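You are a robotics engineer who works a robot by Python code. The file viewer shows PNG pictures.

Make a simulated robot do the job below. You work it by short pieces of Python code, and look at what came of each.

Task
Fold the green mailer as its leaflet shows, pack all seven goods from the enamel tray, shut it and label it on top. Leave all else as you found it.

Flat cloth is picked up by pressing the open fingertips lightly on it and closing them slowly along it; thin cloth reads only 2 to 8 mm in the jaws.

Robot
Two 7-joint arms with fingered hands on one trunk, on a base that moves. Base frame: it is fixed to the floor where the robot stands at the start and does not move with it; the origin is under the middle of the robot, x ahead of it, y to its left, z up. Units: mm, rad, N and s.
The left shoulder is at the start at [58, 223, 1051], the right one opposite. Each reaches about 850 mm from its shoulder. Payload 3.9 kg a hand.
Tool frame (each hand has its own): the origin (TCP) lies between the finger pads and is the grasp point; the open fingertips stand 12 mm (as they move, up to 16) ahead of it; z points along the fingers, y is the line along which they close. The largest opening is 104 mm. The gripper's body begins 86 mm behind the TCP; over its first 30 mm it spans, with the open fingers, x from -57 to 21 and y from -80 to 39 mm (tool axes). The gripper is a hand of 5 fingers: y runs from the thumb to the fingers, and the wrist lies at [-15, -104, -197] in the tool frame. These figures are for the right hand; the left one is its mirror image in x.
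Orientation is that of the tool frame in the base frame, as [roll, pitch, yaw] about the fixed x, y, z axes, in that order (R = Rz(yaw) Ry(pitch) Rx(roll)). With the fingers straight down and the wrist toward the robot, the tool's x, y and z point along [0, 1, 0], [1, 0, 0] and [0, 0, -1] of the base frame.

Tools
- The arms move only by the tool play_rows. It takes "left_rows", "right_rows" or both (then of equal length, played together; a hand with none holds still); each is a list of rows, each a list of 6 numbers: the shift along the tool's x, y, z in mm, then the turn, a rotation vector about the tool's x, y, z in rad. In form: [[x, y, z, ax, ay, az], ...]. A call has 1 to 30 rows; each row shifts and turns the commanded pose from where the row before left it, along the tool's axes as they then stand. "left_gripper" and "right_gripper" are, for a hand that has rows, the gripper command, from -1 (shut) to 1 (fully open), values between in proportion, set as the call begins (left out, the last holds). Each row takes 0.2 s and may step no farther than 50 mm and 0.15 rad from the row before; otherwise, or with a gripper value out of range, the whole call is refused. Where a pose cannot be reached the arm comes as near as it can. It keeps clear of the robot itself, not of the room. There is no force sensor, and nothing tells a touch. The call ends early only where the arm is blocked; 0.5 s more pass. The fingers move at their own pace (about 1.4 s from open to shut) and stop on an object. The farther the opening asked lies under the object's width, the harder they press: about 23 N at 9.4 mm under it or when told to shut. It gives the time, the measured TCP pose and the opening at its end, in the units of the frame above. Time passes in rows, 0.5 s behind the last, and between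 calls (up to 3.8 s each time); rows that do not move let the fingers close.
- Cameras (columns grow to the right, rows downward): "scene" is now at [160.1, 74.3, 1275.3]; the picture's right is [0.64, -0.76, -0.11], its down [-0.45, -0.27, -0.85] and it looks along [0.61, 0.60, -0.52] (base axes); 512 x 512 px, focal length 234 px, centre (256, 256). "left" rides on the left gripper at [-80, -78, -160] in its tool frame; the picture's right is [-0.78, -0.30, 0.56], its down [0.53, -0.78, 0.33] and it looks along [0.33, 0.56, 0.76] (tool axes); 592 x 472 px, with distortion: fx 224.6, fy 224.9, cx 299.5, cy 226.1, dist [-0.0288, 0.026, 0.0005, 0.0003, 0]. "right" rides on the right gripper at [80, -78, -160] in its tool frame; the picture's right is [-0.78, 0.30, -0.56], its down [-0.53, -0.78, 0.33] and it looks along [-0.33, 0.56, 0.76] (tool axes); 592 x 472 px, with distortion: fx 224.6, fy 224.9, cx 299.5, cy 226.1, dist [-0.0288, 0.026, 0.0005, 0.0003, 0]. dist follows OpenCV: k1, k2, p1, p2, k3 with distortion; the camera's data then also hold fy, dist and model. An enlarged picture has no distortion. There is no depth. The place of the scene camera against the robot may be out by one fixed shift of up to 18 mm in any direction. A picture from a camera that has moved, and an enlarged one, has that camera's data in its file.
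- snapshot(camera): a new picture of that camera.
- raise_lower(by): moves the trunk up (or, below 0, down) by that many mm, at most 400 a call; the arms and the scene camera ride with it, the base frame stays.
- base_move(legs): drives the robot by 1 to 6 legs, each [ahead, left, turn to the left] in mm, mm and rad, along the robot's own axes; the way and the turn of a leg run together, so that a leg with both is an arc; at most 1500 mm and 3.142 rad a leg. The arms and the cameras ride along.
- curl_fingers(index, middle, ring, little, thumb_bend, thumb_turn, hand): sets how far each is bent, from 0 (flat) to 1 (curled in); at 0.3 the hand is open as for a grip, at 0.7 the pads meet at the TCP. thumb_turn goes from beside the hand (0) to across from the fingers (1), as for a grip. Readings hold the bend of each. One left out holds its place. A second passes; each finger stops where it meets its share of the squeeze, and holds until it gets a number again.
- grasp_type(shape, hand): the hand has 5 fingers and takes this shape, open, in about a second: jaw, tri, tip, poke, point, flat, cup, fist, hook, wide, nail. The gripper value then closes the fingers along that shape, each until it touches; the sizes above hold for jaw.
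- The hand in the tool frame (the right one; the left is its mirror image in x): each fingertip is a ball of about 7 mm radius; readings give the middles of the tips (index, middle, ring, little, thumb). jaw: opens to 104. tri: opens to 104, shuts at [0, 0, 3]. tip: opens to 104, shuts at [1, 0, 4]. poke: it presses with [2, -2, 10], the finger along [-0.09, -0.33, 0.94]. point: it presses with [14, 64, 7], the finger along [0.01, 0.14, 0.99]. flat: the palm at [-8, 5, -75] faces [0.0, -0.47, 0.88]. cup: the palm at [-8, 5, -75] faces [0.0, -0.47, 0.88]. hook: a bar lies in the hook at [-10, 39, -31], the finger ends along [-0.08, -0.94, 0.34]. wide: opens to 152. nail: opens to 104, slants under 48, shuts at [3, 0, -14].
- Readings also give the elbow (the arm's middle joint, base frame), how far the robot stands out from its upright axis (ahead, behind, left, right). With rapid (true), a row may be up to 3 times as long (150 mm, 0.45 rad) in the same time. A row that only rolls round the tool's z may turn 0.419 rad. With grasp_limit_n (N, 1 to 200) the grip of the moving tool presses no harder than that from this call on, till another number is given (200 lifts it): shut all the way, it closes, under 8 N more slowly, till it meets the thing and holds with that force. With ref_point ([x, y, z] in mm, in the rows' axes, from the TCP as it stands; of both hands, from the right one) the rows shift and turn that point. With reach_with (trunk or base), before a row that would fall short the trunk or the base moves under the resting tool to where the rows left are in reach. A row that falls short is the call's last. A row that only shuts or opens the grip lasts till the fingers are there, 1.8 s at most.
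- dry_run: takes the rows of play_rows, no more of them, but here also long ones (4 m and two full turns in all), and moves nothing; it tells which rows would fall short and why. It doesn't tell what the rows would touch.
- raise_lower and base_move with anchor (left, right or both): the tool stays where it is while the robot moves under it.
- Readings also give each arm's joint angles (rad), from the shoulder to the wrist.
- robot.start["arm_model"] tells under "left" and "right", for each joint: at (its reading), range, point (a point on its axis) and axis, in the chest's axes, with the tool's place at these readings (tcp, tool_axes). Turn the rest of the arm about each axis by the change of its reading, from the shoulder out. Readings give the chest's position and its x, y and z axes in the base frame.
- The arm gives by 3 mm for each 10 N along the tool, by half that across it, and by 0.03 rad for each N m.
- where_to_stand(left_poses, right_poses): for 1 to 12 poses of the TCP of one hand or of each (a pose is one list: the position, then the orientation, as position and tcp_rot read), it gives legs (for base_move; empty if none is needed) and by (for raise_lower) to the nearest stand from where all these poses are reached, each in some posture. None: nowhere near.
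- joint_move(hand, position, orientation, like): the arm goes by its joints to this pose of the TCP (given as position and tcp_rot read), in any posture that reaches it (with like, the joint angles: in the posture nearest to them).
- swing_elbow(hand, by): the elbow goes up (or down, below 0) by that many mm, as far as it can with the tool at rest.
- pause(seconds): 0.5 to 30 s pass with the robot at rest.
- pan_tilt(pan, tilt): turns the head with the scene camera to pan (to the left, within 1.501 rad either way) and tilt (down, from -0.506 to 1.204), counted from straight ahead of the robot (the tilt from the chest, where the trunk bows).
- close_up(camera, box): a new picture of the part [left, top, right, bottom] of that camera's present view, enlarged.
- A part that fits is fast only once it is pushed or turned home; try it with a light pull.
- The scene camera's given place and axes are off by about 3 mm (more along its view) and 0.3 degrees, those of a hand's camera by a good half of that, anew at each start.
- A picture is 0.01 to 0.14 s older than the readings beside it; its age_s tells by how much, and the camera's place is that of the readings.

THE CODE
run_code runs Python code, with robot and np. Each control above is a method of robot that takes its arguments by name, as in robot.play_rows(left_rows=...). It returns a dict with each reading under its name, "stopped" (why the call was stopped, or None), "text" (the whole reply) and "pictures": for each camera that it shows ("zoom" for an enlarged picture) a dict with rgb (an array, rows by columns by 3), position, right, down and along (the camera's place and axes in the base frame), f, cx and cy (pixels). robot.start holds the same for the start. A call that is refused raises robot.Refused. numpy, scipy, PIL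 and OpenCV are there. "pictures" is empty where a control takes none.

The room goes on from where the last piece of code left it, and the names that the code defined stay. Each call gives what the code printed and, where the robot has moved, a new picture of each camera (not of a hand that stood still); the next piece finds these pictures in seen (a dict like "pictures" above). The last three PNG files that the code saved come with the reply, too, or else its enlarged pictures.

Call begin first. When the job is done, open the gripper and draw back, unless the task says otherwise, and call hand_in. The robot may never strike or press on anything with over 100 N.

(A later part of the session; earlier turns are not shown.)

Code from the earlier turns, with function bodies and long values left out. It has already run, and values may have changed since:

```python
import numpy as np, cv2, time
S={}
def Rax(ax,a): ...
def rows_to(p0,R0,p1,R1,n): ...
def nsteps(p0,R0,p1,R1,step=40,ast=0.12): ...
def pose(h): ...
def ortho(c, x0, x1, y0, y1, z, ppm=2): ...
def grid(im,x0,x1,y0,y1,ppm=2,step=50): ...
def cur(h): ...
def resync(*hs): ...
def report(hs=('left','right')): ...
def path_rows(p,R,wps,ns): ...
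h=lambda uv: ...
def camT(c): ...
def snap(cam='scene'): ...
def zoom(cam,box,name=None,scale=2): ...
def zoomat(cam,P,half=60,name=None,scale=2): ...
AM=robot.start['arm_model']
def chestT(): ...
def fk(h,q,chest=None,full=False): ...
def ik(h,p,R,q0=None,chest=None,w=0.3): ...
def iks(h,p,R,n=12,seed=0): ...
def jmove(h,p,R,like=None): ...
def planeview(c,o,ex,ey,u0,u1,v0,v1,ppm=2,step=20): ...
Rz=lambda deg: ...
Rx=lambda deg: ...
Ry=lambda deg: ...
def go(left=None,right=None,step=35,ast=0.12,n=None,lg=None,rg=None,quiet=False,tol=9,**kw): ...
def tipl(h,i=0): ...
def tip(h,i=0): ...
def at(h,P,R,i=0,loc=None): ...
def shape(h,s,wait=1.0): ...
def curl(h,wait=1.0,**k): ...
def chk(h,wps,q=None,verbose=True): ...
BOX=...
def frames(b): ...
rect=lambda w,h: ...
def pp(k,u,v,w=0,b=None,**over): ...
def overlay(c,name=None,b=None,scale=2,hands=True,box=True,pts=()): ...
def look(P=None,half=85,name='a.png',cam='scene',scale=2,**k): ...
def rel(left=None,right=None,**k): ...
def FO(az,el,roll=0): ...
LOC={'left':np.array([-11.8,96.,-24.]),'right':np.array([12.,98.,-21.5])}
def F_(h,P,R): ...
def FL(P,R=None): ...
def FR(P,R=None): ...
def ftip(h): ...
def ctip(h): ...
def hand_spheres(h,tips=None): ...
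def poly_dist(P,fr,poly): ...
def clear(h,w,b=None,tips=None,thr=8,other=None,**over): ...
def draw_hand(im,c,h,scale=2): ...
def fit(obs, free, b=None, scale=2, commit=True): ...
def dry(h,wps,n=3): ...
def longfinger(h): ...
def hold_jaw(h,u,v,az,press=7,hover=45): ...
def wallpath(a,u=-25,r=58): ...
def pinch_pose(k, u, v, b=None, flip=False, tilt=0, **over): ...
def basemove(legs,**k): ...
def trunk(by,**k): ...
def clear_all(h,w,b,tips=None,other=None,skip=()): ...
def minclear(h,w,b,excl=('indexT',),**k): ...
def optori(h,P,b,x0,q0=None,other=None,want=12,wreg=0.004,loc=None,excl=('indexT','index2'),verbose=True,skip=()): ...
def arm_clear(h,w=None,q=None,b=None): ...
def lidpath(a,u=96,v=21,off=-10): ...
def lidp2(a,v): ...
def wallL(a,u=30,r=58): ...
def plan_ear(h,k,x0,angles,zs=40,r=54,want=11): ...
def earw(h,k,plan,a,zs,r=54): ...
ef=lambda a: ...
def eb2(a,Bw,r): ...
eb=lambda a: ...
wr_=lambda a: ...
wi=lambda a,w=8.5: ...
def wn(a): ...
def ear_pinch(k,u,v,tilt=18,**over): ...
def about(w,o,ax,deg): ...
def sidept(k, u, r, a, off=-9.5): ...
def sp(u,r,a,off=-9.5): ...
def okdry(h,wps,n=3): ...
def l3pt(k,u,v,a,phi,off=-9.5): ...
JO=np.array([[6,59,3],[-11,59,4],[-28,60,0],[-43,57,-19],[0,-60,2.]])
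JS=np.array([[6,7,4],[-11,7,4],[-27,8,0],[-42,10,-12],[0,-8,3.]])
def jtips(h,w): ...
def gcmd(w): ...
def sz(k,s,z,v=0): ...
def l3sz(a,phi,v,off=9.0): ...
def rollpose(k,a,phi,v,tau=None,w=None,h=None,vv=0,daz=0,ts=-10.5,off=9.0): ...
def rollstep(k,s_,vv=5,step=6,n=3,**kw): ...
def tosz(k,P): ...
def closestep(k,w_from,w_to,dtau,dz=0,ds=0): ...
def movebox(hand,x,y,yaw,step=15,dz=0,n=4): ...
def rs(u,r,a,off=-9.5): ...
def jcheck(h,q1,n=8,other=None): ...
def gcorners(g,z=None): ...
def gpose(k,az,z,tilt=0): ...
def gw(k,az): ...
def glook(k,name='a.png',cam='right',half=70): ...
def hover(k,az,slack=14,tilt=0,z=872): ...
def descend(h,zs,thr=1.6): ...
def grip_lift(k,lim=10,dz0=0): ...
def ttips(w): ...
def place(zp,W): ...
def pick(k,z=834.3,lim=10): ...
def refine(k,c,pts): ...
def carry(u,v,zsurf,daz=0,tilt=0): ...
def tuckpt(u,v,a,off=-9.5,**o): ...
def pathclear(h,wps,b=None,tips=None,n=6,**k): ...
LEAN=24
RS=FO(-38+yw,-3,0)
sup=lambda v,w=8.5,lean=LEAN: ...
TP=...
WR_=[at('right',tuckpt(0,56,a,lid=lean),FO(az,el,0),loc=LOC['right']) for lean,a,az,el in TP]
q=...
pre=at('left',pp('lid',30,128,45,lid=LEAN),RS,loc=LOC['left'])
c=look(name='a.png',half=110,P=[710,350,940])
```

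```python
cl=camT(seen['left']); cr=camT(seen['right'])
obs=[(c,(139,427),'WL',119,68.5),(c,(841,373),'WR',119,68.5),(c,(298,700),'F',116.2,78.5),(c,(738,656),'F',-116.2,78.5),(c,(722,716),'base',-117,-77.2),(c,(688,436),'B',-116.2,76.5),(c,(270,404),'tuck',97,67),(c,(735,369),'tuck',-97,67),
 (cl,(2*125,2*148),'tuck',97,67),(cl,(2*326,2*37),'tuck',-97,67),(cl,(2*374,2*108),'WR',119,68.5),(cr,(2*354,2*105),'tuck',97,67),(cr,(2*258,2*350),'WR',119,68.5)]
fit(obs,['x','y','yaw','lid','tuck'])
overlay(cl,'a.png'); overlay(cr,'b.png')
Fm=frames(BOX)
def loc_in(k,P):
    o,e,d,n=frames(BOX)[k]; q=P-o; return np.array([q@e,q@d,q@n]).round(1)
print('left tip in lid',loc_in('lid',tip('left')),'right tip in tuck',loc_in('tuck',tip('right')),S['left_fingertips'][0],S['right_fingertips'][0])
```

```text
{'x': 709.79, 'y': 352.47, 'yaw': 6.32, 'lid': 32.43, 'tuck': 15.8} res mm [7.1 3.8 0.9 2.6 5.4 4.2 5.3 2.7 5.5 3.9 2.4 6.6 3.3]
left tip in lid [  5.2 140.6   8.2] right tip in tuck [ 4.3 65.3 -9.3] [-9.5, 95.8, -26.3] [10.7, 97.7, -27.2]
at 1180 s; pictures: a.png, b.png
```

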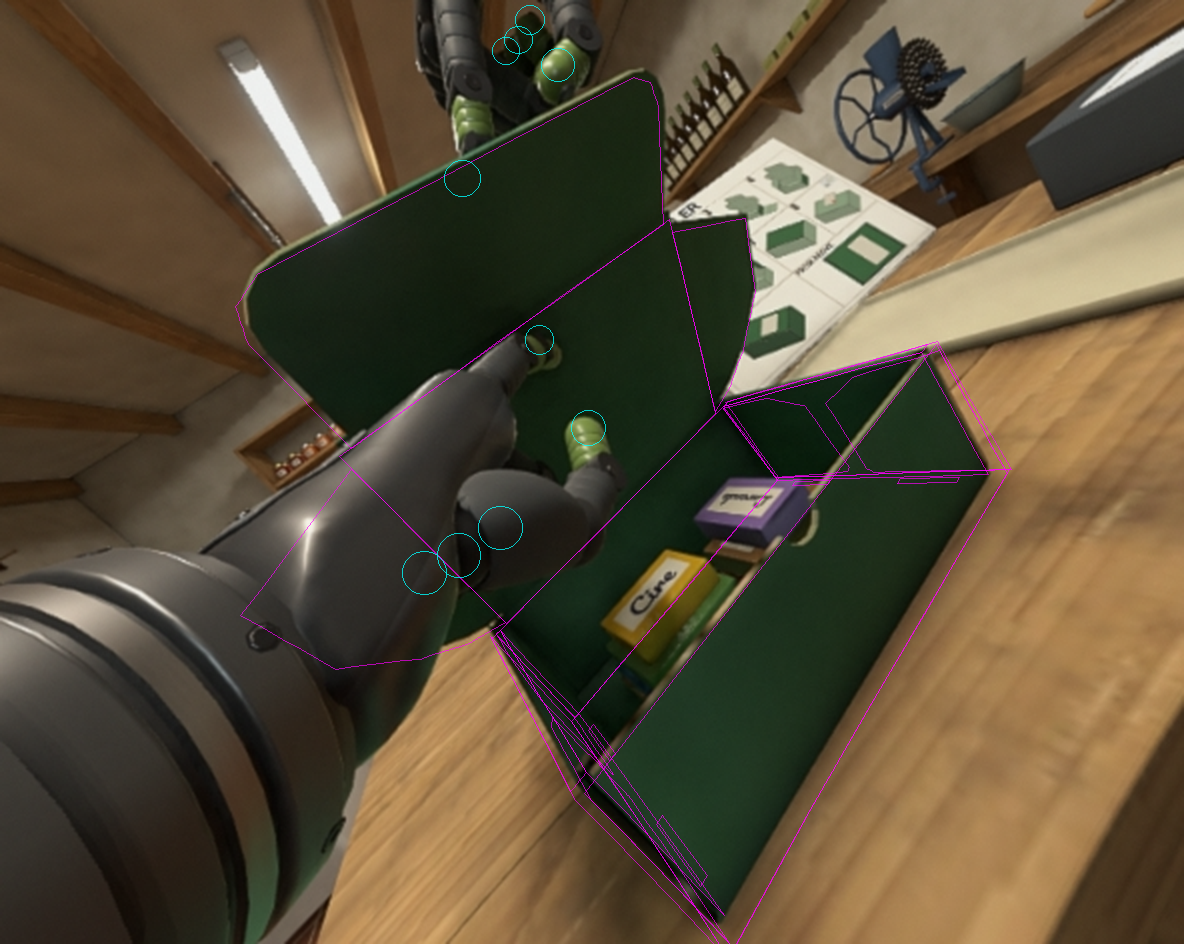

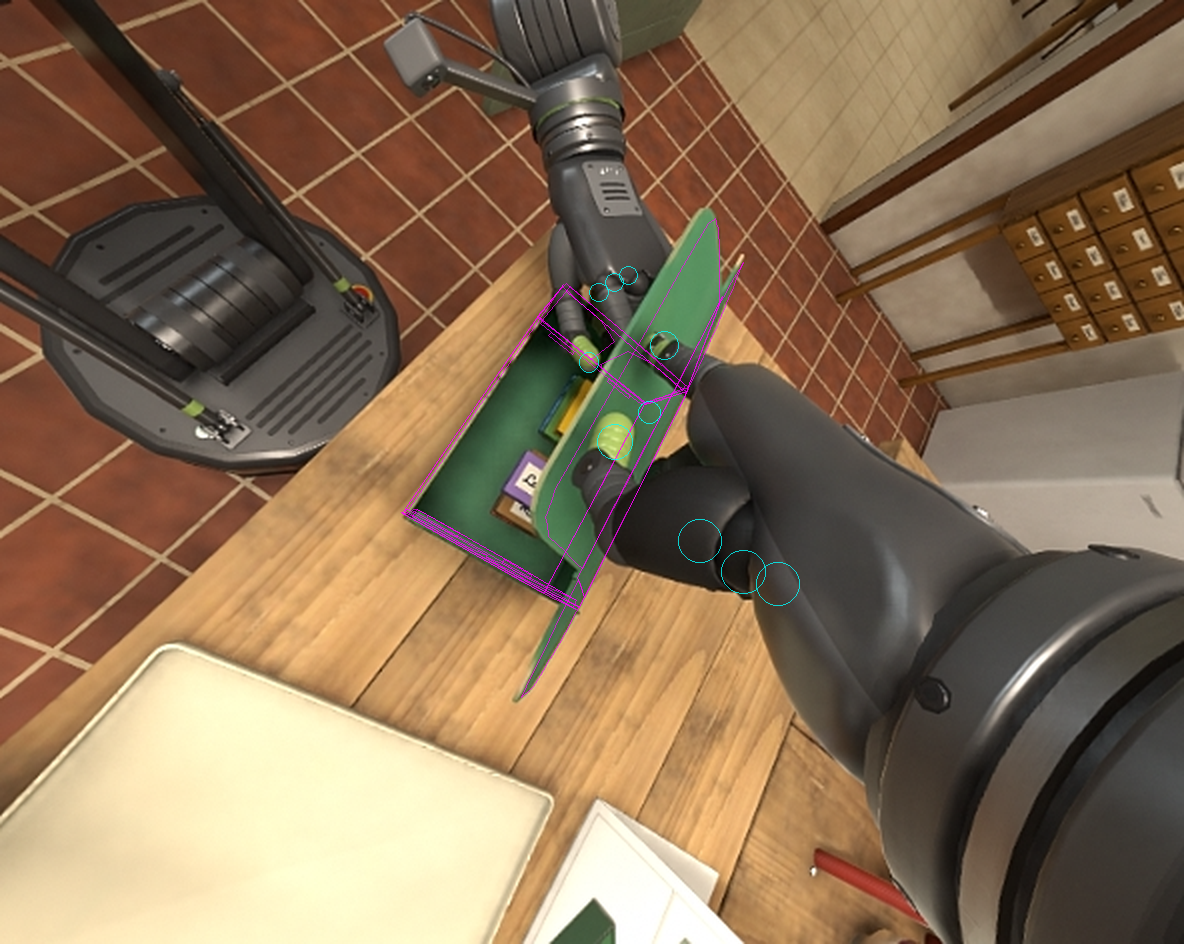

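```python
print(S['left_bend'])
fit(obs,['x','y','yaw','lid','tuck','pitch','z'],commit=False)
curl('left',thumb_turn=1,thumb_bend=0.55,wait=1.0)
print(S['left_bend'],S['left_fingertips'])
print('thumb in base',loc_in('base',tip('left',4)),'index',loc_in('base',tip('left',0)))
c=look(name='a.png',half=110,P=[710,350,940])
```

```text
[0.01, 1.0, 1.0, 1.0, 0.98, 0.87]
{'x': 714.82, 'y': 353.04, 'yaw': 6.13, 'lid': 31.4, 'tuck': 15.61, 'pitch': -2.42, 'z': 822.92} res mm [5.6 2.3 1.4 1.7 2.3 3.4 4.9 3.6 6.6 0.5 3.1 4.7 2.9]
[0.01, 1.0, 1.0, 1.0, 0.54, 0.99] [[-16.1, 95.2, -23.5], [9.7, -6.9, -58.6], [24.8, -9.9, -63.3], [37.1, -10.8, -67.2], [0.4, -25.6, 2.0]]
thumb in base [ 59.4 -43.7  93.1] index [  0.6   1.  193.3]
at 1183 s; pictures: scene, left, a.png
```

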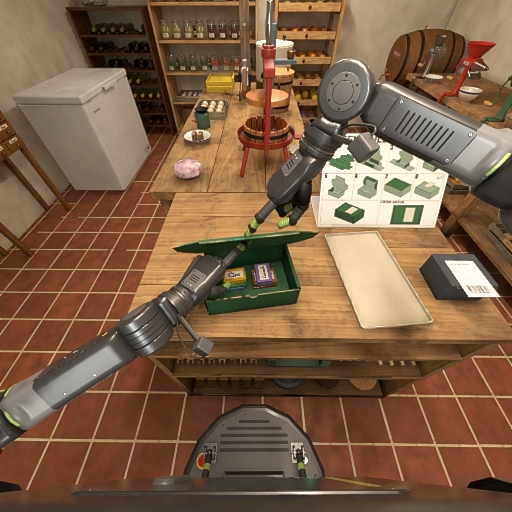

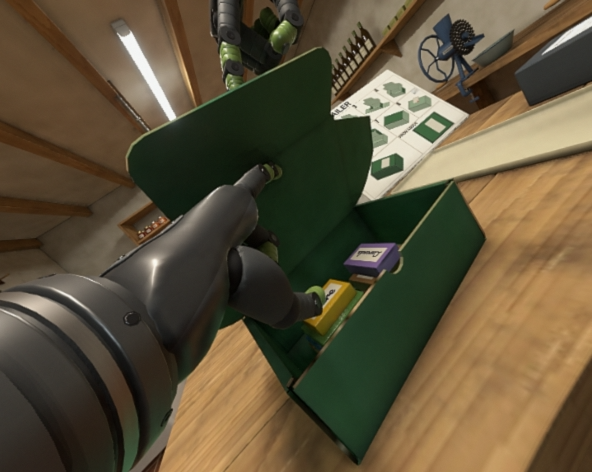

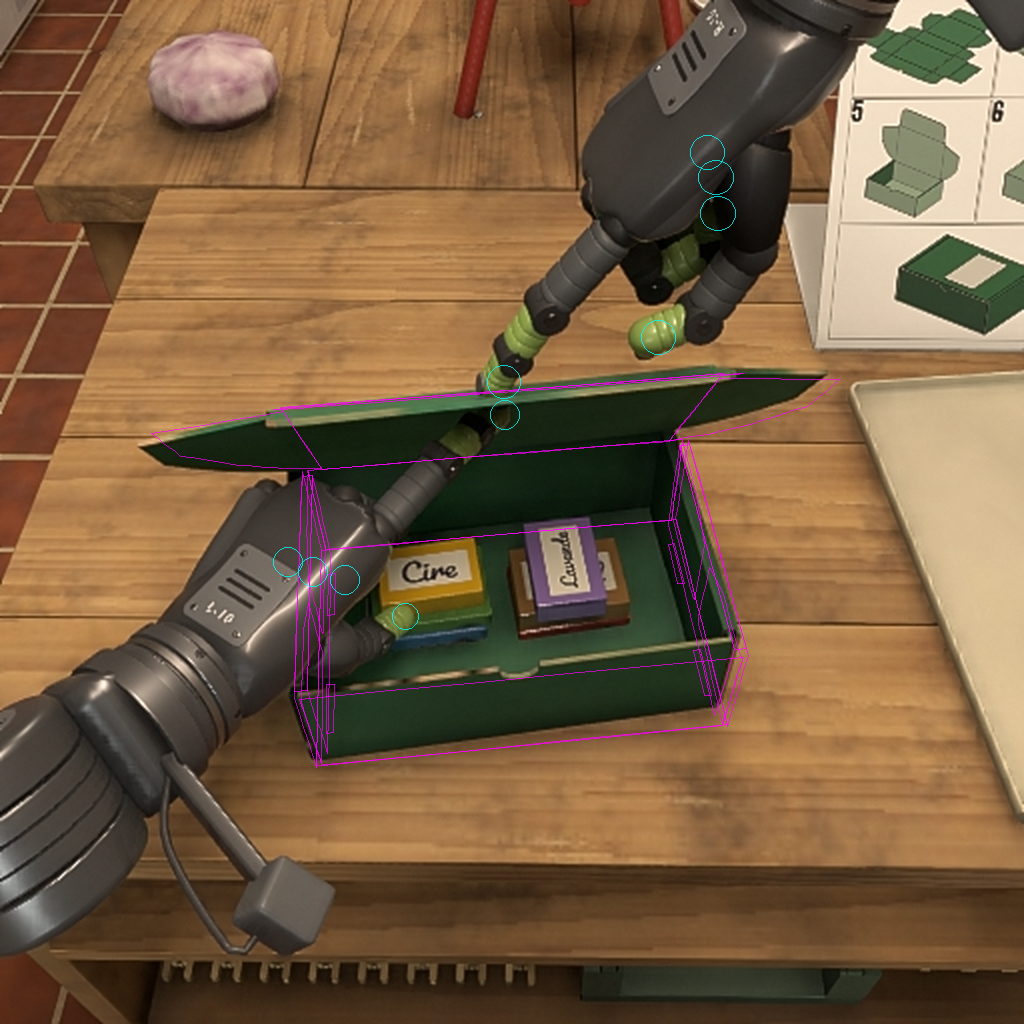

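```python
cl=camT(seen['left'])
obs=[(c,(138,448),'WL',119,68.5),(c,(826,375),'WR',119,68.5),(c,(297,694),'F',116.2,78.5),(c,(733,637),'F',-116.2,78.5),(c,(718,706),'base',-117,-77.2),(c,(320,757),'base',117,-77.2),(c,(272,422),'tuck',97,67),(c,(730,376),'tuck',-97,67),
 (cl,(2*128,2*158),'tuck',97,67),(cl,(2*326,2*48),'tuck',-97,67),(cl,(2*370,2*118),'WR',119,68.5),(cl,(2*484,2*240),'base',-117,-77.2),(cl,(2*358,2*461),'base',117,-77.2)]
fit(obs,['x','y','yaw','lid','tuck','pitch','z'])
def thumbtip(b): 
    return np.array([0,np.interp(b,[0,0.3,0.54,0.7],[-90,-60,-25.6,-6]),np.interp(b,[0,0.3,0.54,0.7],[-12,2,2,-3])])
I=tip('left'); print(I,loc_in('lid',I),loc_in('tuck',tip('right')))
for ori in [(-34,-3,0),(-34,-12,-20),(-30,-16,-20),(-30,-20,-20),(-30,-20,-28)]:
    w=at('left',I,FO(*ori)); q,e=ik('left',*w); print(ori,'ik %.1f'%e,q.round(2))
    for b in (0.7,0.54,0.42,0.3,0.15):
        T=np.array(S['left_fingertips']); T[4]=thumbtip(b)
        print('    ',b,loc_in('base',w[0]+w[1]@T[4]),minclear('left',w,BOX,tips=T,excl=('indexT','index2'))[:2])
```

```text
{'x': 722.18, 'y': 357.4, 'yaw': 8.34, 'lid': 36.32, 'tuck': 8.96, 'pitch': -1.56, 'z': 821.42} res mm [3.7 0.9 2.3 0.9 3.1 2.  3.3 0.9 5.2 2.2 2.  1.3 4.1]
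[ 710.73   353.184 1015.14 ] [ -2.5 146.1   6.7] [ 2.2 71.5 -7.7]
(-34, -3, 0) ik 0.0 [ 0.25  0.73 -0.82  2.21 -0.18 -0.56  0.86]
     0.7 [ 50.7 -43.4 111.9] [(20.1, 'tuck:index1'), (25.0, 'lid:index1')]
     0.54 [ 58.2 -52.1  95.3] [(16.6, 'F:thumb2'), (20.1, 'tuck:index1')]
     0.42 [ 66.8 -61.9  84. ] [(6.1, 'F:thumb2'), (20.1, 'tuck:index1')]
     0.3 [ 75.4 -71.6  72.7] [(-6.2, 'F:thumb2'), (20.1, 'tuck:index1')]
     0.15 [ 86.1 -83.4  68.2] [(-3.3, 'F:thumbT'), (17.8, 'L2:thumb2')]
(-34, -12, -20) ik 0.0 [ 0.07  0.57 -0.65  2.06 -0.16 -0.2   0.98]
     0.7 [ 20.5 -52.4 102.9] [(11.1, 'F:thumb2'), (25.1, 'tuck:index1')]
     0.54 [ 22.2 -63.   85.7] [(1.8, 'F:thumb2'), (25.1, 'tuck:index1')]
     0.42 [ 26.8 -73.9  73.3] [(-8.4, 'F:thumb2'), (25.1, 'tuck:index1')]
     0.3 [ 31.4 -84.8  60.8] [(-1.7, 'F:thumbT'), (25.1, 'tuck:index1')]
     0.15 [ 40.5 -97.   54.1] [(10.6, 'F:thumbT'), (25.1, 'tuck:index1')]
(-30, -16, -20) ik 0.0 [-0.03  0.43 -0.56  2.02 -0.24 -0.13  0.9 ]
     0.7 [ 13.3 -48.9  99.7] [(5.0, 'F:thumb2'), (28.1, 'tuck:index1')]
     0.54 [ 13.6 -58.6  82. ] [(-3.2, 'F:thumb2'), (28.1, 'tuck:index1')]
     0.42 [ 16.9 -69.1  68.8] [(-8.1, 'F:thumb2'), (28.1, 'tuck:index1')]
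     0.3 [ 20.2 -79.6  55.6] [(-6.8, 'F:thumbT'), (28.1, 'tuck:index1')]
     0.15 [ 28.  -92.   47.8] [(5.7, 'F:thumbT'), (28.1, 'tuck:index1')]
(-30, -20, -20) ik 0.0 [-0.06  0.36 -0.53  1.95 -0.22 -0.01  0.83]
     0.7 [  9.1 -43.6  96.9] [(-2.4, 'F:thumb1'), (22.7, 'L:palm')]
     0.54 [  8.6 -52.4  78.7] [(-7.6, 'F:thumb2'), (22.7, 'L:palm')]
     0.42 [ 11.3 -62.2  64.8] [(-10.1, 'F:thumb2'), (22.7, 'L:palm')]
     0.3 [ 14.  -71.9  50.9] [(-7.5, 'F:thumb2'), (22.7, 'L:palm')]
     0.15 [ 21.5 -83.9  42.2] [(-2.3, 'F:thumbT'), (22.7, 'L:palm')]
(-30, -20, -28) ik 0.0 [-0.04  0.38 -0.55  1.94 -0.14  0.03  0.89]
     0.7 [  1.  -51.1  99.5] [(2.4, 'F:thumb2'), (18.4, 'L:palm')]
     0.54 [ -1.  -61.3  82.1] [(-5.4, 'F:thumb2'), (18.4, 'L:palm')]
     0.42 [  0.7 -72.1  68.8] [(-8.3, 'F:thumb2'), (18.4, 'L:palm')]
     0.3 [  2.5 -82.9  55.6] [(-3.5, 'F:thumbT'), (18.4, 'L:palm')]
     0.15 [  9.6 -95.2  47.1] [(8.9, 'F:thumbT'), (18.4, 'L:palm')]
at 1183 s; pictures: none, as the robot has not moved
```

```python
curl('left',thumb_bend=0.9,thumb_turn=0.87,wait=0.5)
BOX.update(pitch=0,z=821.8)
W=[at('right',tuckpt(0,66,a,lid=lean),FO(az,55,0),loc=LOC['right']) for lean,a,az in [(28,6,100),(20,4,102),(13,1,104)]]
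W.append(at('right',tuckpt(-10,95,0,lid=9),FO(104,55,0),loc=LOC['right']))
q=chk('right',W); print(dry('right',W))
```

```text
right [ 741.  261. 1097.] err 0.0 [ 1.65  0.44 -1.33  1.35  1.83 -1.58 -0.79] margin 0.42 elbow [ 571.   -2. 1235.]
right [ 774.  266. 1108.] err 0.0 [ 1.67  0.34 -1.34  1.13  1.84 -1.63 -0.93] margin 0.37 elbow [ 581.   29. 1245.]
right [ 806.  271. 1114.] err 0.0 [ 1.7   0.22 -1.34  0.87  1.83 -1.68 -1.1 ] margin 0.33 elbow [ 588.   68. 1254.]
right [ 820.  263. 1144.] err 0.0 [ 1.76  0.15 -1.34  0.68  1.84 -1.75 -1.19] margin 0.26 elbow [ 588.   90. 1275.]
every row is in reach
at 1185 s; pictures: scene, left
```

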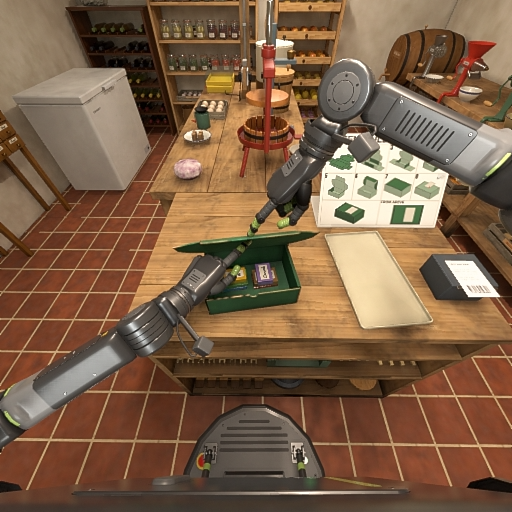

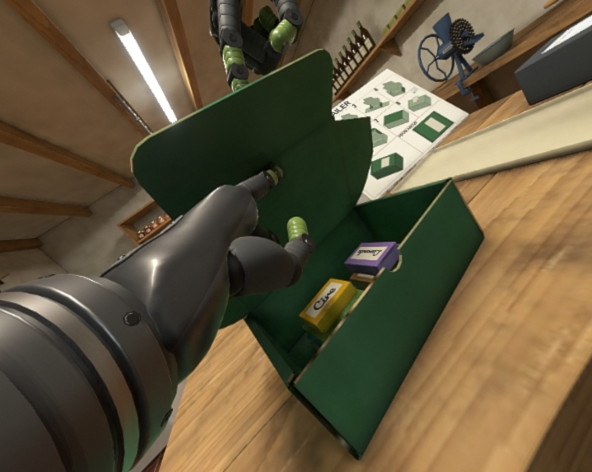

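```python
go(right=W,step=12)
go(left=at('left',pp('lid',50,128,60,lid=24),RS,loc=LOC['left']),step=25)
BOX.update(lid=10,tuck=0)
c=look(name='a.png',half=110,P=[740,350,940])
```

```text
right: p=[ 820.2  265.7 1141.4] w=50.7 err=[-0.   2.3 -3. ] aerr=[-0.003  0.001  0.004]
left: p=[654.6 446.6 913.4] w=55.4 err=[1.2 2.5 0.4] aerr=[-0.003  0.002  0.002]
at 1190 s; pictures: scene, right, left, a.png
```

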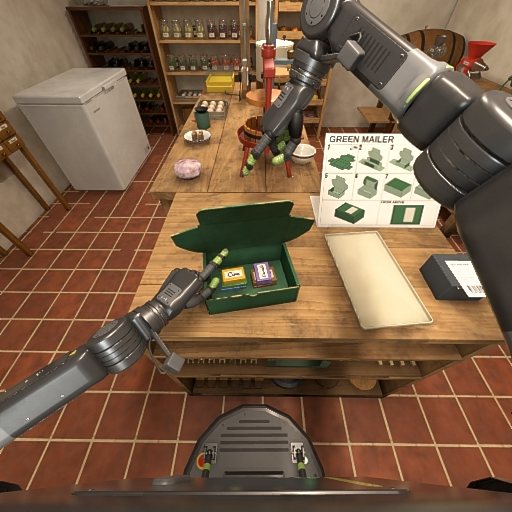

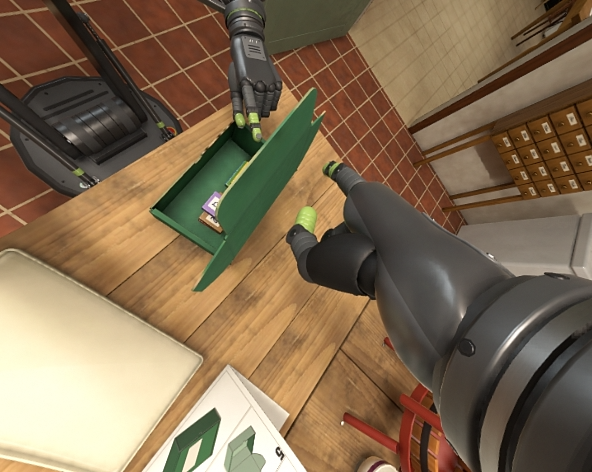

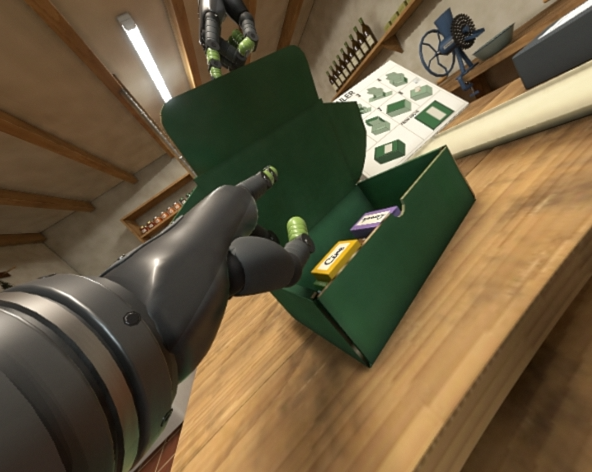

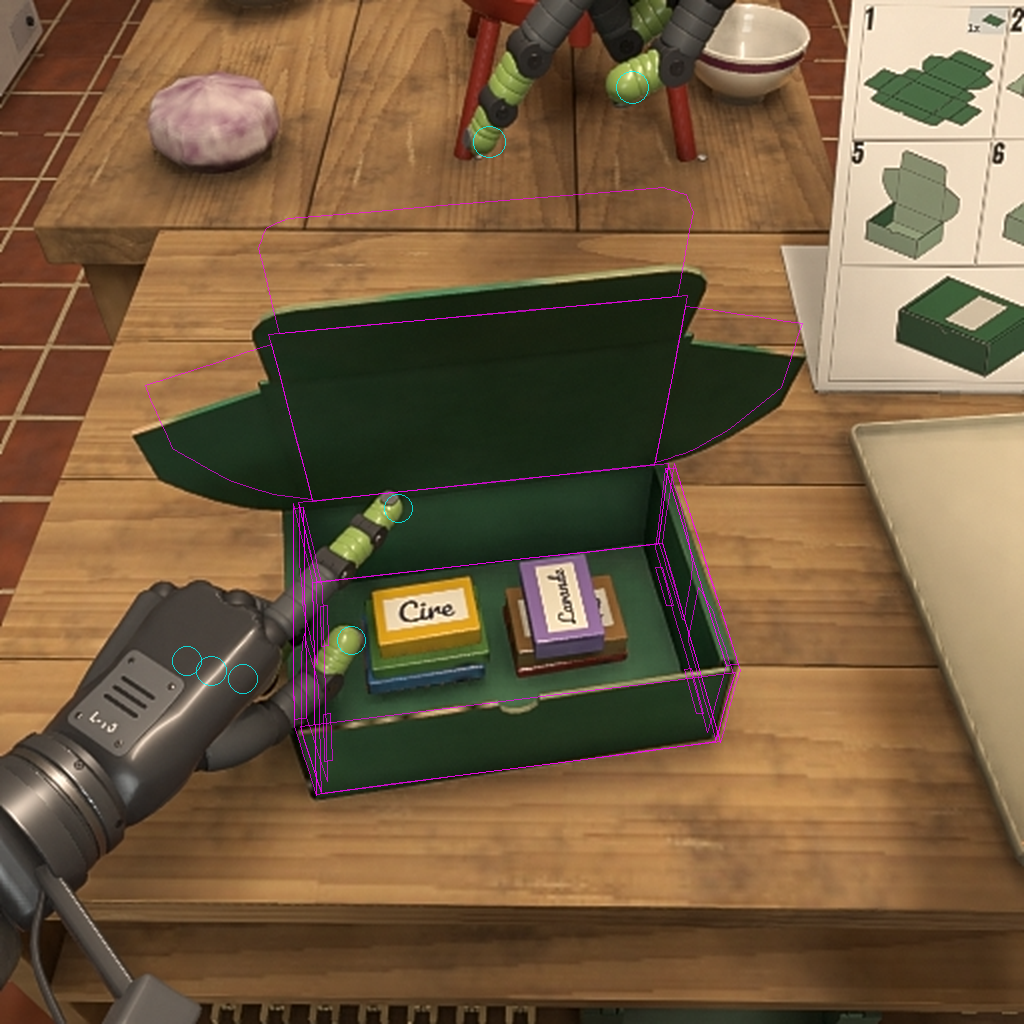

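```python
cl=camT(seen['left']); cr=camT(seen['right'])
obs=[(c,(133,436),'WL',119,68.5),(c,(806,356),'WR',119,68.5),(c,(297,734),'F',116.2,78.5),(c,(731,667),'F',-116.2,78.5),(c,(716,741),'base',-117,-77.2),(c,(317,799),'base',117,-77.2),(c,(259,383),'lid',107.5,148.5),(c,(692,335),'lid',-107.5,148.5),(c,(259,320),'tuck',97,67),(c,(700,273),'tuck',-97,67),
 (cl,(2*163,2*104),'tuck',97,67),(cl,(2*301,2*47),'tuck',-97,67),(cl,(2*358,2*102),'WR',119,68.5),(cr,(2*195,2*291),'WR',119,68.5)]
fit(obs,['x','y','yaw','lid','tuck'])
print(AM['right']['range'])
B0=dict(BOX,x=688,y=345,yaw=0)
def tpinch(lean,a,lead,tilt,u=-72,v=35,b=None):
    b=dict(b or BOX,lid=lean,tuck=a); o,e,d,n=frames(b)['tuck']
    z=-d*np.cos(np.radians(tilt))+e*np.sin(np.radians(tilt)); y=-n; R=np.stack([np.cross(y,z),y,z],1)
    return (o+u*e+v*d, Rax(e,-np.radians(lead))@R)
for tilt in (30,45,60):
    print('tilt',tilt); q=None
    for lean,a,lead in [(19,2,0),(5,10,15),(0,35,22),(-5,60,22),(-5,95,15)]:
        w=tpinch(lean,a,lead,tilt,b=B0); q,e=ik('right',*w,q)
        print('  ',w[0].round(),'%.1f'%e,q.round(2),minclear('right',w,dict(B0,lid=lean,tuck=a),tips=JS,skip=('tuck',),excl=())[:2],(w[0]+w[1]@[-15,-104,-197]).round())
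```

```text
{'x': 720.44, 'y': 359.14, 'yaw': 9.62, 'lid': 21.33, 'tuck': 6.16} res mm [ 3.1  0.4  1.4  2.7  0.5  2.   3.9  3.1  2.9  2.9 10.4  3.2  5.2  1. ]
[[-1.15192, 2.96706], [-0.40143, 2.56563], [-2.56563, 2.56563], [0.03491, 2.51327], [-2.86234, 2.86234], [-2.00713, 2.00713], [-3.00197, 3.00197]]
tilt 30
   [ 715.  273. 1074.] 0.0 [ 0.83  0.71 -0.76  2.29  0.56 -1.27  1.27] [(15.9, 'lid:ringT'), (25.5, 'WR:ringT')] [ 564.  162. 1195.]
   [ 754.  273. 1081.] 0.0 [ 0.81  0.7  -0.77  2.2   0.41 -1.1   1.21] [(19.5, 'lid:ringT'), (28.9, 'WR:ringT')] [ 586.  162. 1177.]
   [ 756.  273. 1076.] 0.0 [ 0.42  0.61 -0.65  2.2  -0.24 -0.64  1.2 ] [(21.4, 'lid:ringT'), (30.8, 'WR:ringT')] [ 563.  162. 1086.]
   [ 760.  273. 1067.] 0.0 [ 0.13  0.28 -0.35  2.02 -0.51 -0.04  0.98] [(21.4, 'lid:ringT'), (29.9, 'WR:ringT')] [ 575.  162. 1010.]
   [ 753.  273. 1047.] 0.0 [ 0.11  0.02 -0.15  1.62 -0.41  0.8   0.52] [(8.1, 'F:cam'), (12.5, 'R:cam')] [616. 162. 910.]
tilt 45
   [ 715.  273. 1074.] 0.0 [ 0.54  0.65 -0.47  2.24  0.69 -1.03  1.09] [(10.2, 'lid:littleT'), (16.8, 'WR:littleT')] [ 575.  123. 1163.]
   [ 754.  273. 1081.] 0.0 [ 0.55  0.62 -0.49  2.13  0.63 -0.85  0.98] [(15.5, 'lid:ringT'), (22.6, 'WR:littleT')] [ 602.  123. 1147.]
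   [ 756.  273. 1076.] 0.0 [ 0.32  0.57 -0.46  2.08  0.36 -0.29  0.76] [(18.0, 'lid:ringT'), (26.3, 'WR:littleT')] [ 591.  123. 1066.]
   [ 760.  273. 1067.] 0.0 [ 0.27  0.52 -0.49  1.9   0.22  0.19  0.61] [(18.0, 'lid:ringT'), (26.0, 'WR:littleT')] [ 608.  123. 1001.]
   [ 753.  273. 1047.] 0.0 [ 0.31  0.41 -0.52  1.53  0.06  0.87  0.42] [(8.0, 'R:cam'), (8.9, 'F:cam')] [650. 123. 917.]
tilt 60
   [ 715.  273. 1074.] 0.0 [ 0.3   0.25 -0.07  2.16  0.94 -1.1   0.62] [(4.0, 'lid:littleT'), (9.4, 'WR:littleT')] [ 589.   95. 1122.]
   [ 754.  273. 1081.] 0.0 [ 0.35  0.24 -0.09  2.02  1.01 -0.94  0.41] [(12.4, 'lid:littleT'), (17.8, 'WR:littleT')] [ 622.   95. 1108.]
   [ 756.  273. 1076.] 0.0 [ 0.23  0.07  0.03  1.91  1.45 -0.78 -0.49] [(16.0, 'lid:ringT'), (23.3, 'WR:littleT')] [ 626.   95. 1041.]
   [ 760.  273. 1067.] 0.0 [ 0.25 -0.04  0.11  1.72  1.86 -0.93 -1.19] [(16.0, 'lid:ringT'), (24.0, 'WR:littleT')] [650.  95. 989.]
   [ 753.  273. 1047.] 0.0 [ 0.36 -0.12  0.24  1.38  2.11 -1.39 -1.84] [(12.4, 'lid:littleT'), (19.4, 'WR:littleT')] [692.  95. 927.]
at 1190 s; pictures: none, as the robot has not moved
```

```python
print(ttips(40),ttips(0))
wl=pinch_pose('F',15,58,b=B0)
SEQ=[(20,5,0),(10,10,14),(2,25,24),(-4,45,24),(-10,70,22),(-15,98,16)]
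for tilt in (60,70):
    print('tilt',tilt); q=None
    for lean,a,lead in SEQ:
        w=tpinch(lean,a,lead,tilt,u=-74,v=44,b=B0); q,e=ik('right',*w,q)
        print('  ',w[0].round(),'%.1f'%e,q.round(2),minclear('right',w,dict(B0,lid=lean,tuck=a),tips=JS,skip=('tuck',),excl=(),other=wl),fk('right',q,full=True)[2][3].round())
```

```text
[[  9.  27.   4.]
 [ -9.  27.   4.]
 [-25.  -7. -55.]
 [-36.  -8. -61.]
 [  0. -28.   3.]] [[  9.   7.   4.]
 [ -9.   7.   4.]
 [-25.  -7. -55.]
 [-36.  -8. -61.]
 [  0.  -8.   3.]]
tilt 60
   [ 707.  271. 1080.] 0.1 [ 0.26  0.16  0.    2.19  0.94 -1.14  0.5 ] [(9.9, 'lid:littleT'), (16.7, 'WR:littleT'), (118.6, 'hand:thumb1')] [366.  67. 903.]
   [ 735.  271. 1087.] 0.0 [ 0.29  0.15 -0.01  2.09  1.01 -0.99  0.29] [(17.0, 'lid:littleT'), (23.6, 'WR:littleT'), (125.0, 'hand:cam')] [375.  71. 906.]
   [ 751.  271. 1087.] 0.0 [ 0.25  0.1   0.02  1.98  1.29 -0.81 -0.23] [(22.6, 'lid:littleT'), (29.7, 'WR:littleT'), (94.2, 'hand:cam')] [363.  87. 900.]
   [ 758.  271. 1080.] 0.0 [ 0.24 -0.01  0.1   1.85  1.58 -0.86 -0.76] [(22.6, 'lid:littleT'), (30.1, 'WR:littleT'), (78.5, 'hand:cam')] [361. 122. 898.]
   [ 763.  271. 1067.] 0.0 [ 0.29 -0.12  0.21  1.65  1.85 -1.08 -1.3 ] [(21.5, 'lid:littleT'), (28.5, 'WR:littleT'), (87.4, 'hand:cam')] [374. 156. 904.]
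   [ 769.  271. 1047.] 0.0 [ 0.38 -0.15  0.29  1.38  2.02 -1.35 -1.73] [(18.1, 'lid:littleT'), (23.4, 'WR:littleT'), (50.0, 'obst0:wrist')] [402. 164. 916.]
tilt 70
   [ 707.  271. 1080.] 0.0 [ 0.24  0.46 -0.17  2.11  1.21 -0.73  0.56] [(6.2, 'lid:littleT'), (13.9, 'WR:littleT'), (120.1, 'hand:thumb1')] [354. -23. 929.]
   [ 735.  271. 1087.] 0.0 [ 0.3   0.42 -0.18  1.99  1.37 -0.65  0.26] [(14.9, 'lid:littleT'), (21.7, 'WR:littleT'), (135.6, 'hand:cam')] [371.  -9. 929.]
   [ 751.  271. 1087.] 0.0 [ 0.28  0.23 -0.07  1.85  1.67 -0.73 -0.39] [(21.3, 'lid:littleT'), (28.8, 'WR:littleT'), (115.5, 'hand:cam')] [372.  47. 910.]
   [ 758.  271. 1080.] 0.0 [ 0.3   0.09  0.04  1.71  1.87 -0.9  -0.85] [(21.3, 'lid:littleT'), (29.6, 'WR:littleT'), (108.4, 'hand:cam')] [379.  89. 905.]
   [ 763.  271. 1067.] 0.0 [ 0.36 -0.    0.13  1.5   2.03 -1.15 -1.3 ] [(20.0, 'lid:littleT'), (28.2, 'WR:little2'), (90.2, 'obst0:wrist')] [398. 119. 911.]
   [ 769.  271. 1047.] 0.0 [ 0.47 -0.03  0.18  1.23  2.14 -1.43 -1.7 ] [(16.2, 'lid:littleT'), (22.9, 'WR:wrist'), (53.7, 'obst0:wrist')] [429. 127. 926.]
at 1190 s; pictures: none, as the robot has not moved
```

```python
p,R=cur('right'); w=(np.array([740,110,1150.]),R)
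pathclear('right',[w]); okdry('right',[w])
go(right=w,step=30)
wp=pinch_pose('F',15,58); up=(wp[0]+[0,0,85],wp[1])
p,R=cur('left'); w1=(p+[-15,0,45],R)
pathclear('left',[w1,up]); okdry('left',[w1,up])
print(minclear('left',up,BOX,tips=JO*[-1,1,1],excl=()))
```

```text
right [(34.8, 'tuck:indexT')]
right: p=[ 740.1  112.7 1150.5] w=50.7 err=[0.1 2.7 0.5] aerr=[-0.002 -0.001  0.004]
left [(24.5, 'F:thumb1'), (24.0, 'lid:indexT')]
[(60.9, 'tuck:palm'), (62.6, 'lid:littleT'), (78.0, 'F:thumbT')]
at 1192 s; pictures: scene, right
```

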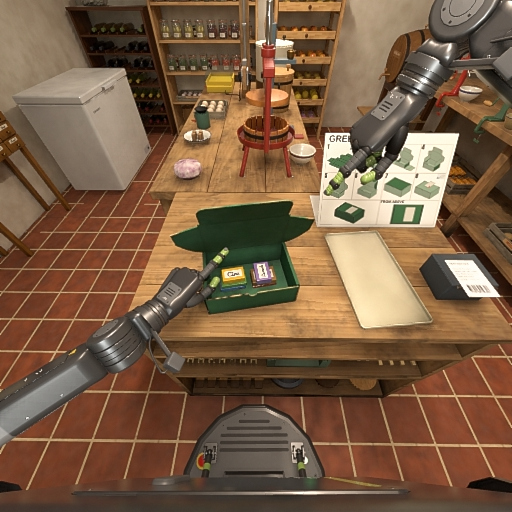

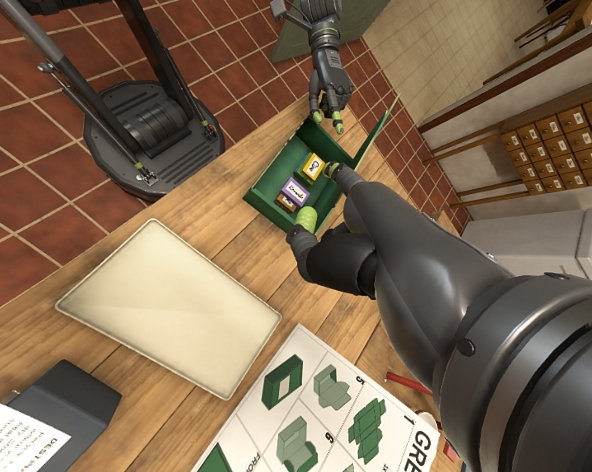

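```python
go(left=[w1,up],step=25,ast=0.1)
shape('left','jaw',1.5); go(left=up,lg=gcmd(40),n=5,quiet=True)
print(S['left_fingertips'])
wp=pinch_pose('F',15,57); wp=(wp[0]+[4,0,0],wp[1])
go(left=wp,step=18)
go(left=wp,lg=-1,n=7,grasp_limit_n=20)
print(S['left_fingertips'])
movebox('left',690,342,-4,step=8)
BOX.update(yaw=0,y=347,x=688)
c=look(name='a.png',half=110)
```

```text
left: p=[639.  361.7 964.2] w=55.3 err=[-0.5  1.1 -0.6] aerr=[-0.     0.001 -0.001]
[[-5.7, 26.7, 3.5], [10.4, 26.9, 4.3], [28.5, 28.7, 1.5], [41.5, 30.1, -12.3], [0.5, -27.5, 3.6]]
left: p=[643.2 361.7 878.9] w=39.3 err=[-0.4  1.1  0.1] aerr=[-0.001  0.003 -0.001]
left: p=[643.  362.4 878.1] w=0.0 err=[-0.5  1.8 -0.7] aerr=[ 0.003  0.001 -0.004]
[[-6.8, 3.7, 5.2], [10.3, 3.4, 3.2], [26.6, 3.6, 1.1], [43.0, 1.5, -12.0], [-1.8, -8.2, 2.6]]
left: p=[615.2 362.9 878.3] w=0.0 err=[-0.4  1.3 -0.5] aerr=[-0.006 -0.     0.005]
at 1209 s; pictures: scene, left, a.png
```

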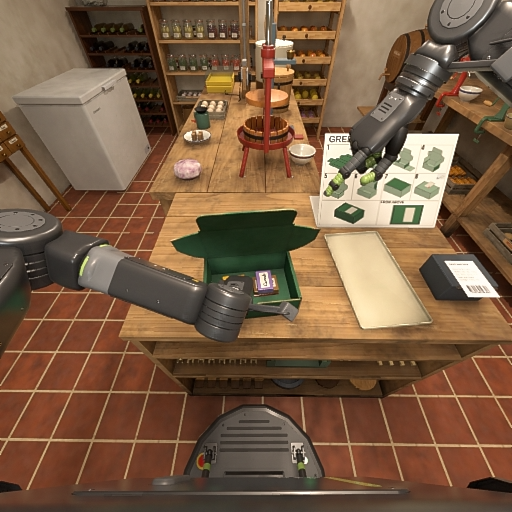

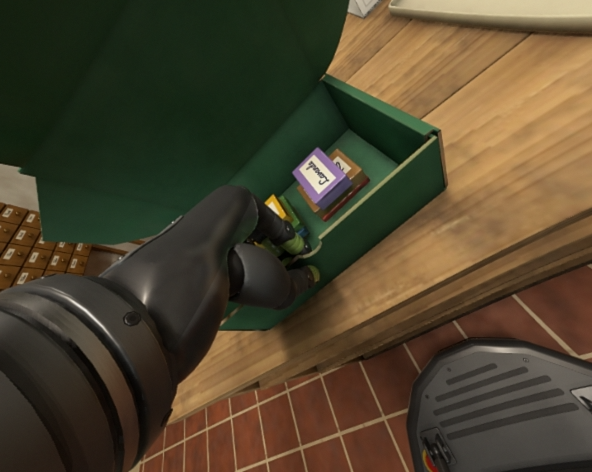

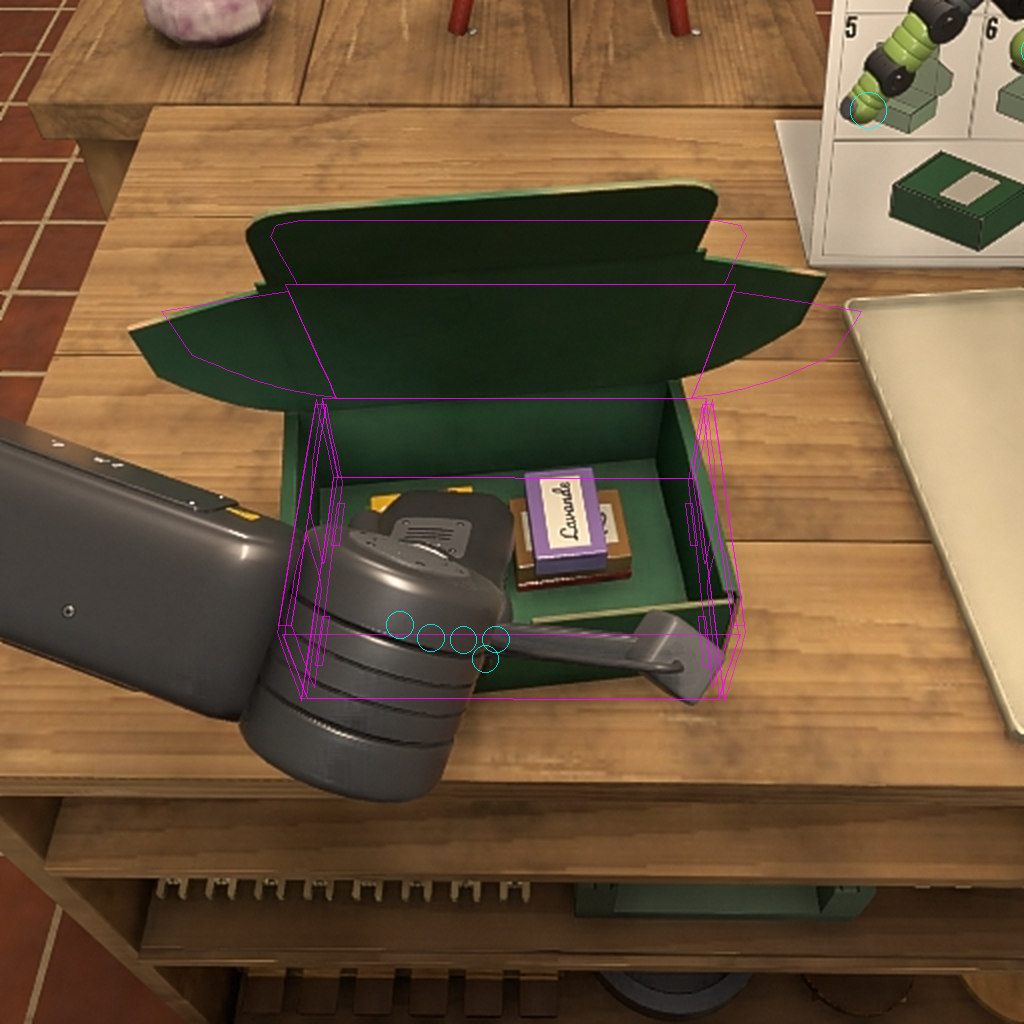

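```python
p,R=cur('left')
go(left=(p+[0,20,0],R),step=6)
go(left=(cur('left')[0]+[0,0,-2.5],R),n=3)
c=look(name='a.png',half=110,box=False)
```

```text
left: p=[616.5 382.8 877.5] w=0.0 err=[ 0.8  1.2 -1.3] aerr=[-0.005 -0.001  0.003]
left: p=[616.5 382.9 877.2] w=0.0 err=[0.9 1.3 0.9] aerr=[-0.003 -0.002  0.001]
at 1211 s; pictures: scene, left, a.png
```

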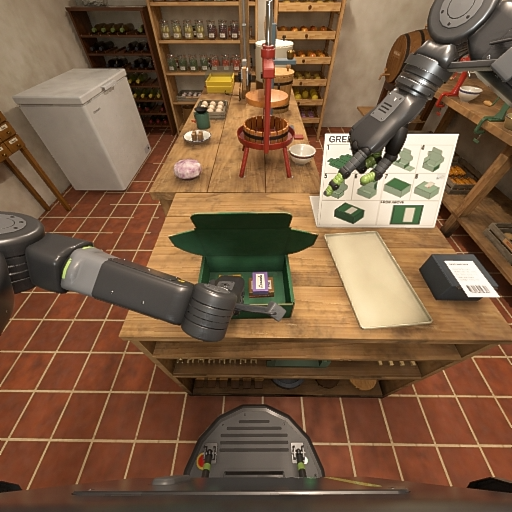

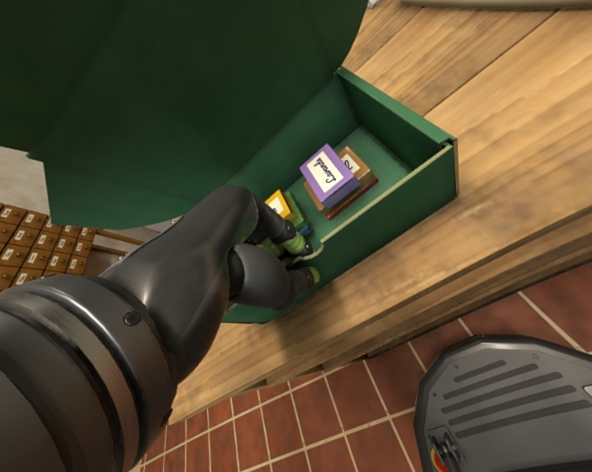

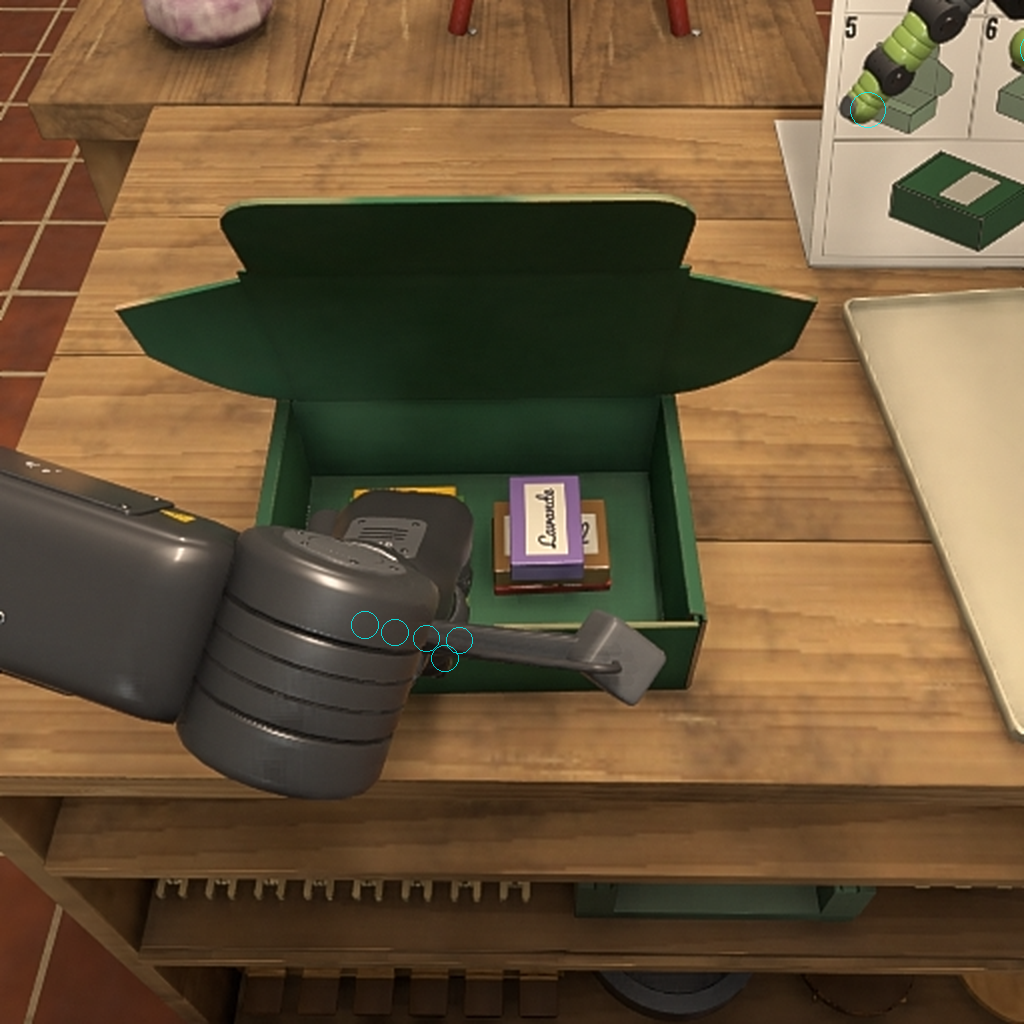

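```python
cr=snap('right')
obs=[(c,(116,311),'WL',119,68.5),(c,(817,301),'WR',119,68.5),(c,(700,623),'F',-116.2,78.5),(c,(688,688),'base',-117,-77.2),(c,(238,272),'lid',107.5,148.5),(c,(690,267),'lid',-107.5,148.5),(c,(226,209),'tuck',97,67),(c,(690,205),'tuck',-97,67),(c,(675,393),'B',-118,76.5),(c,(277,398),'B',118,76.5)]
fit(obs,['x','y','yaw','lid','tuck'])
overlay(cr,'a.png')
shape('right','tri',1.5); go(right=cur('right'),rg=gcmd(50),n=5,quiet=True); print(S['right_fingertips'])
TILT=62
w0=tpinch(BOX['lid'],BOX['tuck'],0,TILT,u=-74,v=44)
pre=(w0[0]-w0[1][:,2]*75,w0[1])
for w in (pre,w0): print(minclear('right',w,BOX,excl=(),other=pose('left')))
q,e=ik('right',*pre,np.array([0.26,0.2,0,2.19,0.97,-1.1,0.5])); print(q,e,S['right_joint angles'])
jcheck('right',q,other=pose('left'))
q0=np.array(S['right_joint angles'])
for t in np.linspace(0,1,6): 
    a=fk('right',q0+(q-q0)*t,full=True); print(a[0].round(),a[2][3].round())
```

```text
{'x': 690.46, 'y': 367.86, 'yaw': 1.35, 'lid': 19.77, 'tuck': 5.3} res mm [2.  2.5 1.2 1.8 2.7 1.5 1.  1.2 2.6 2.8]
[[8.0, 31.7, 3.6], [-8.9, 32.0, 4.2], [-25.2, -7.4, -55.0], [-35.6, -8.0, -61.2], [0.2, -33.4, 3.5]]
[(44.3, 'tuck:indexT'), (76.3, 'lid:middleT'), (82.6, 'WR:middleT')]
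[(19.9, 'tuck:ring2'), (39.8, 'lid:middleT'), (45.1, 'WR:little2')]
[ 0.313  0.283  0.103  2.19   1.134 -1.181  0.533] 0.00015475781414938877 [1.723, 0.705, -1.286, 1.312, 1.929, -1.803, -1.086]
[(128.2, 'WR:middleT'), (67.4, 'tuck:index2'), (12.8, 'tuck:index2'), (-6.5, 'tuck:index2'), (-5.8, 'tuck:index2'), (-6.7, 'tuck:indexT'), (8.0, 'tuck:indexT'), (22.0, 'tuck:indexT'), (44.3, 'tuck:indexT')]
[ 739.  109. 1149.] [ 526.  -80. 1253.]
[ 727.  195. 1104.] [ 542.  -59. 1182.]
[ 707.  264. 1086.] [ 536.  -38. 1106.]
[ 694.  300. 1092.] [ 505.  -17. 1031.]
[ 695.  289. 1107.] [452.   4. 966.]
[ 699.  228. 1113.] [378.  25. 918.]
at 1217 s; pictures: scene, a.png
```

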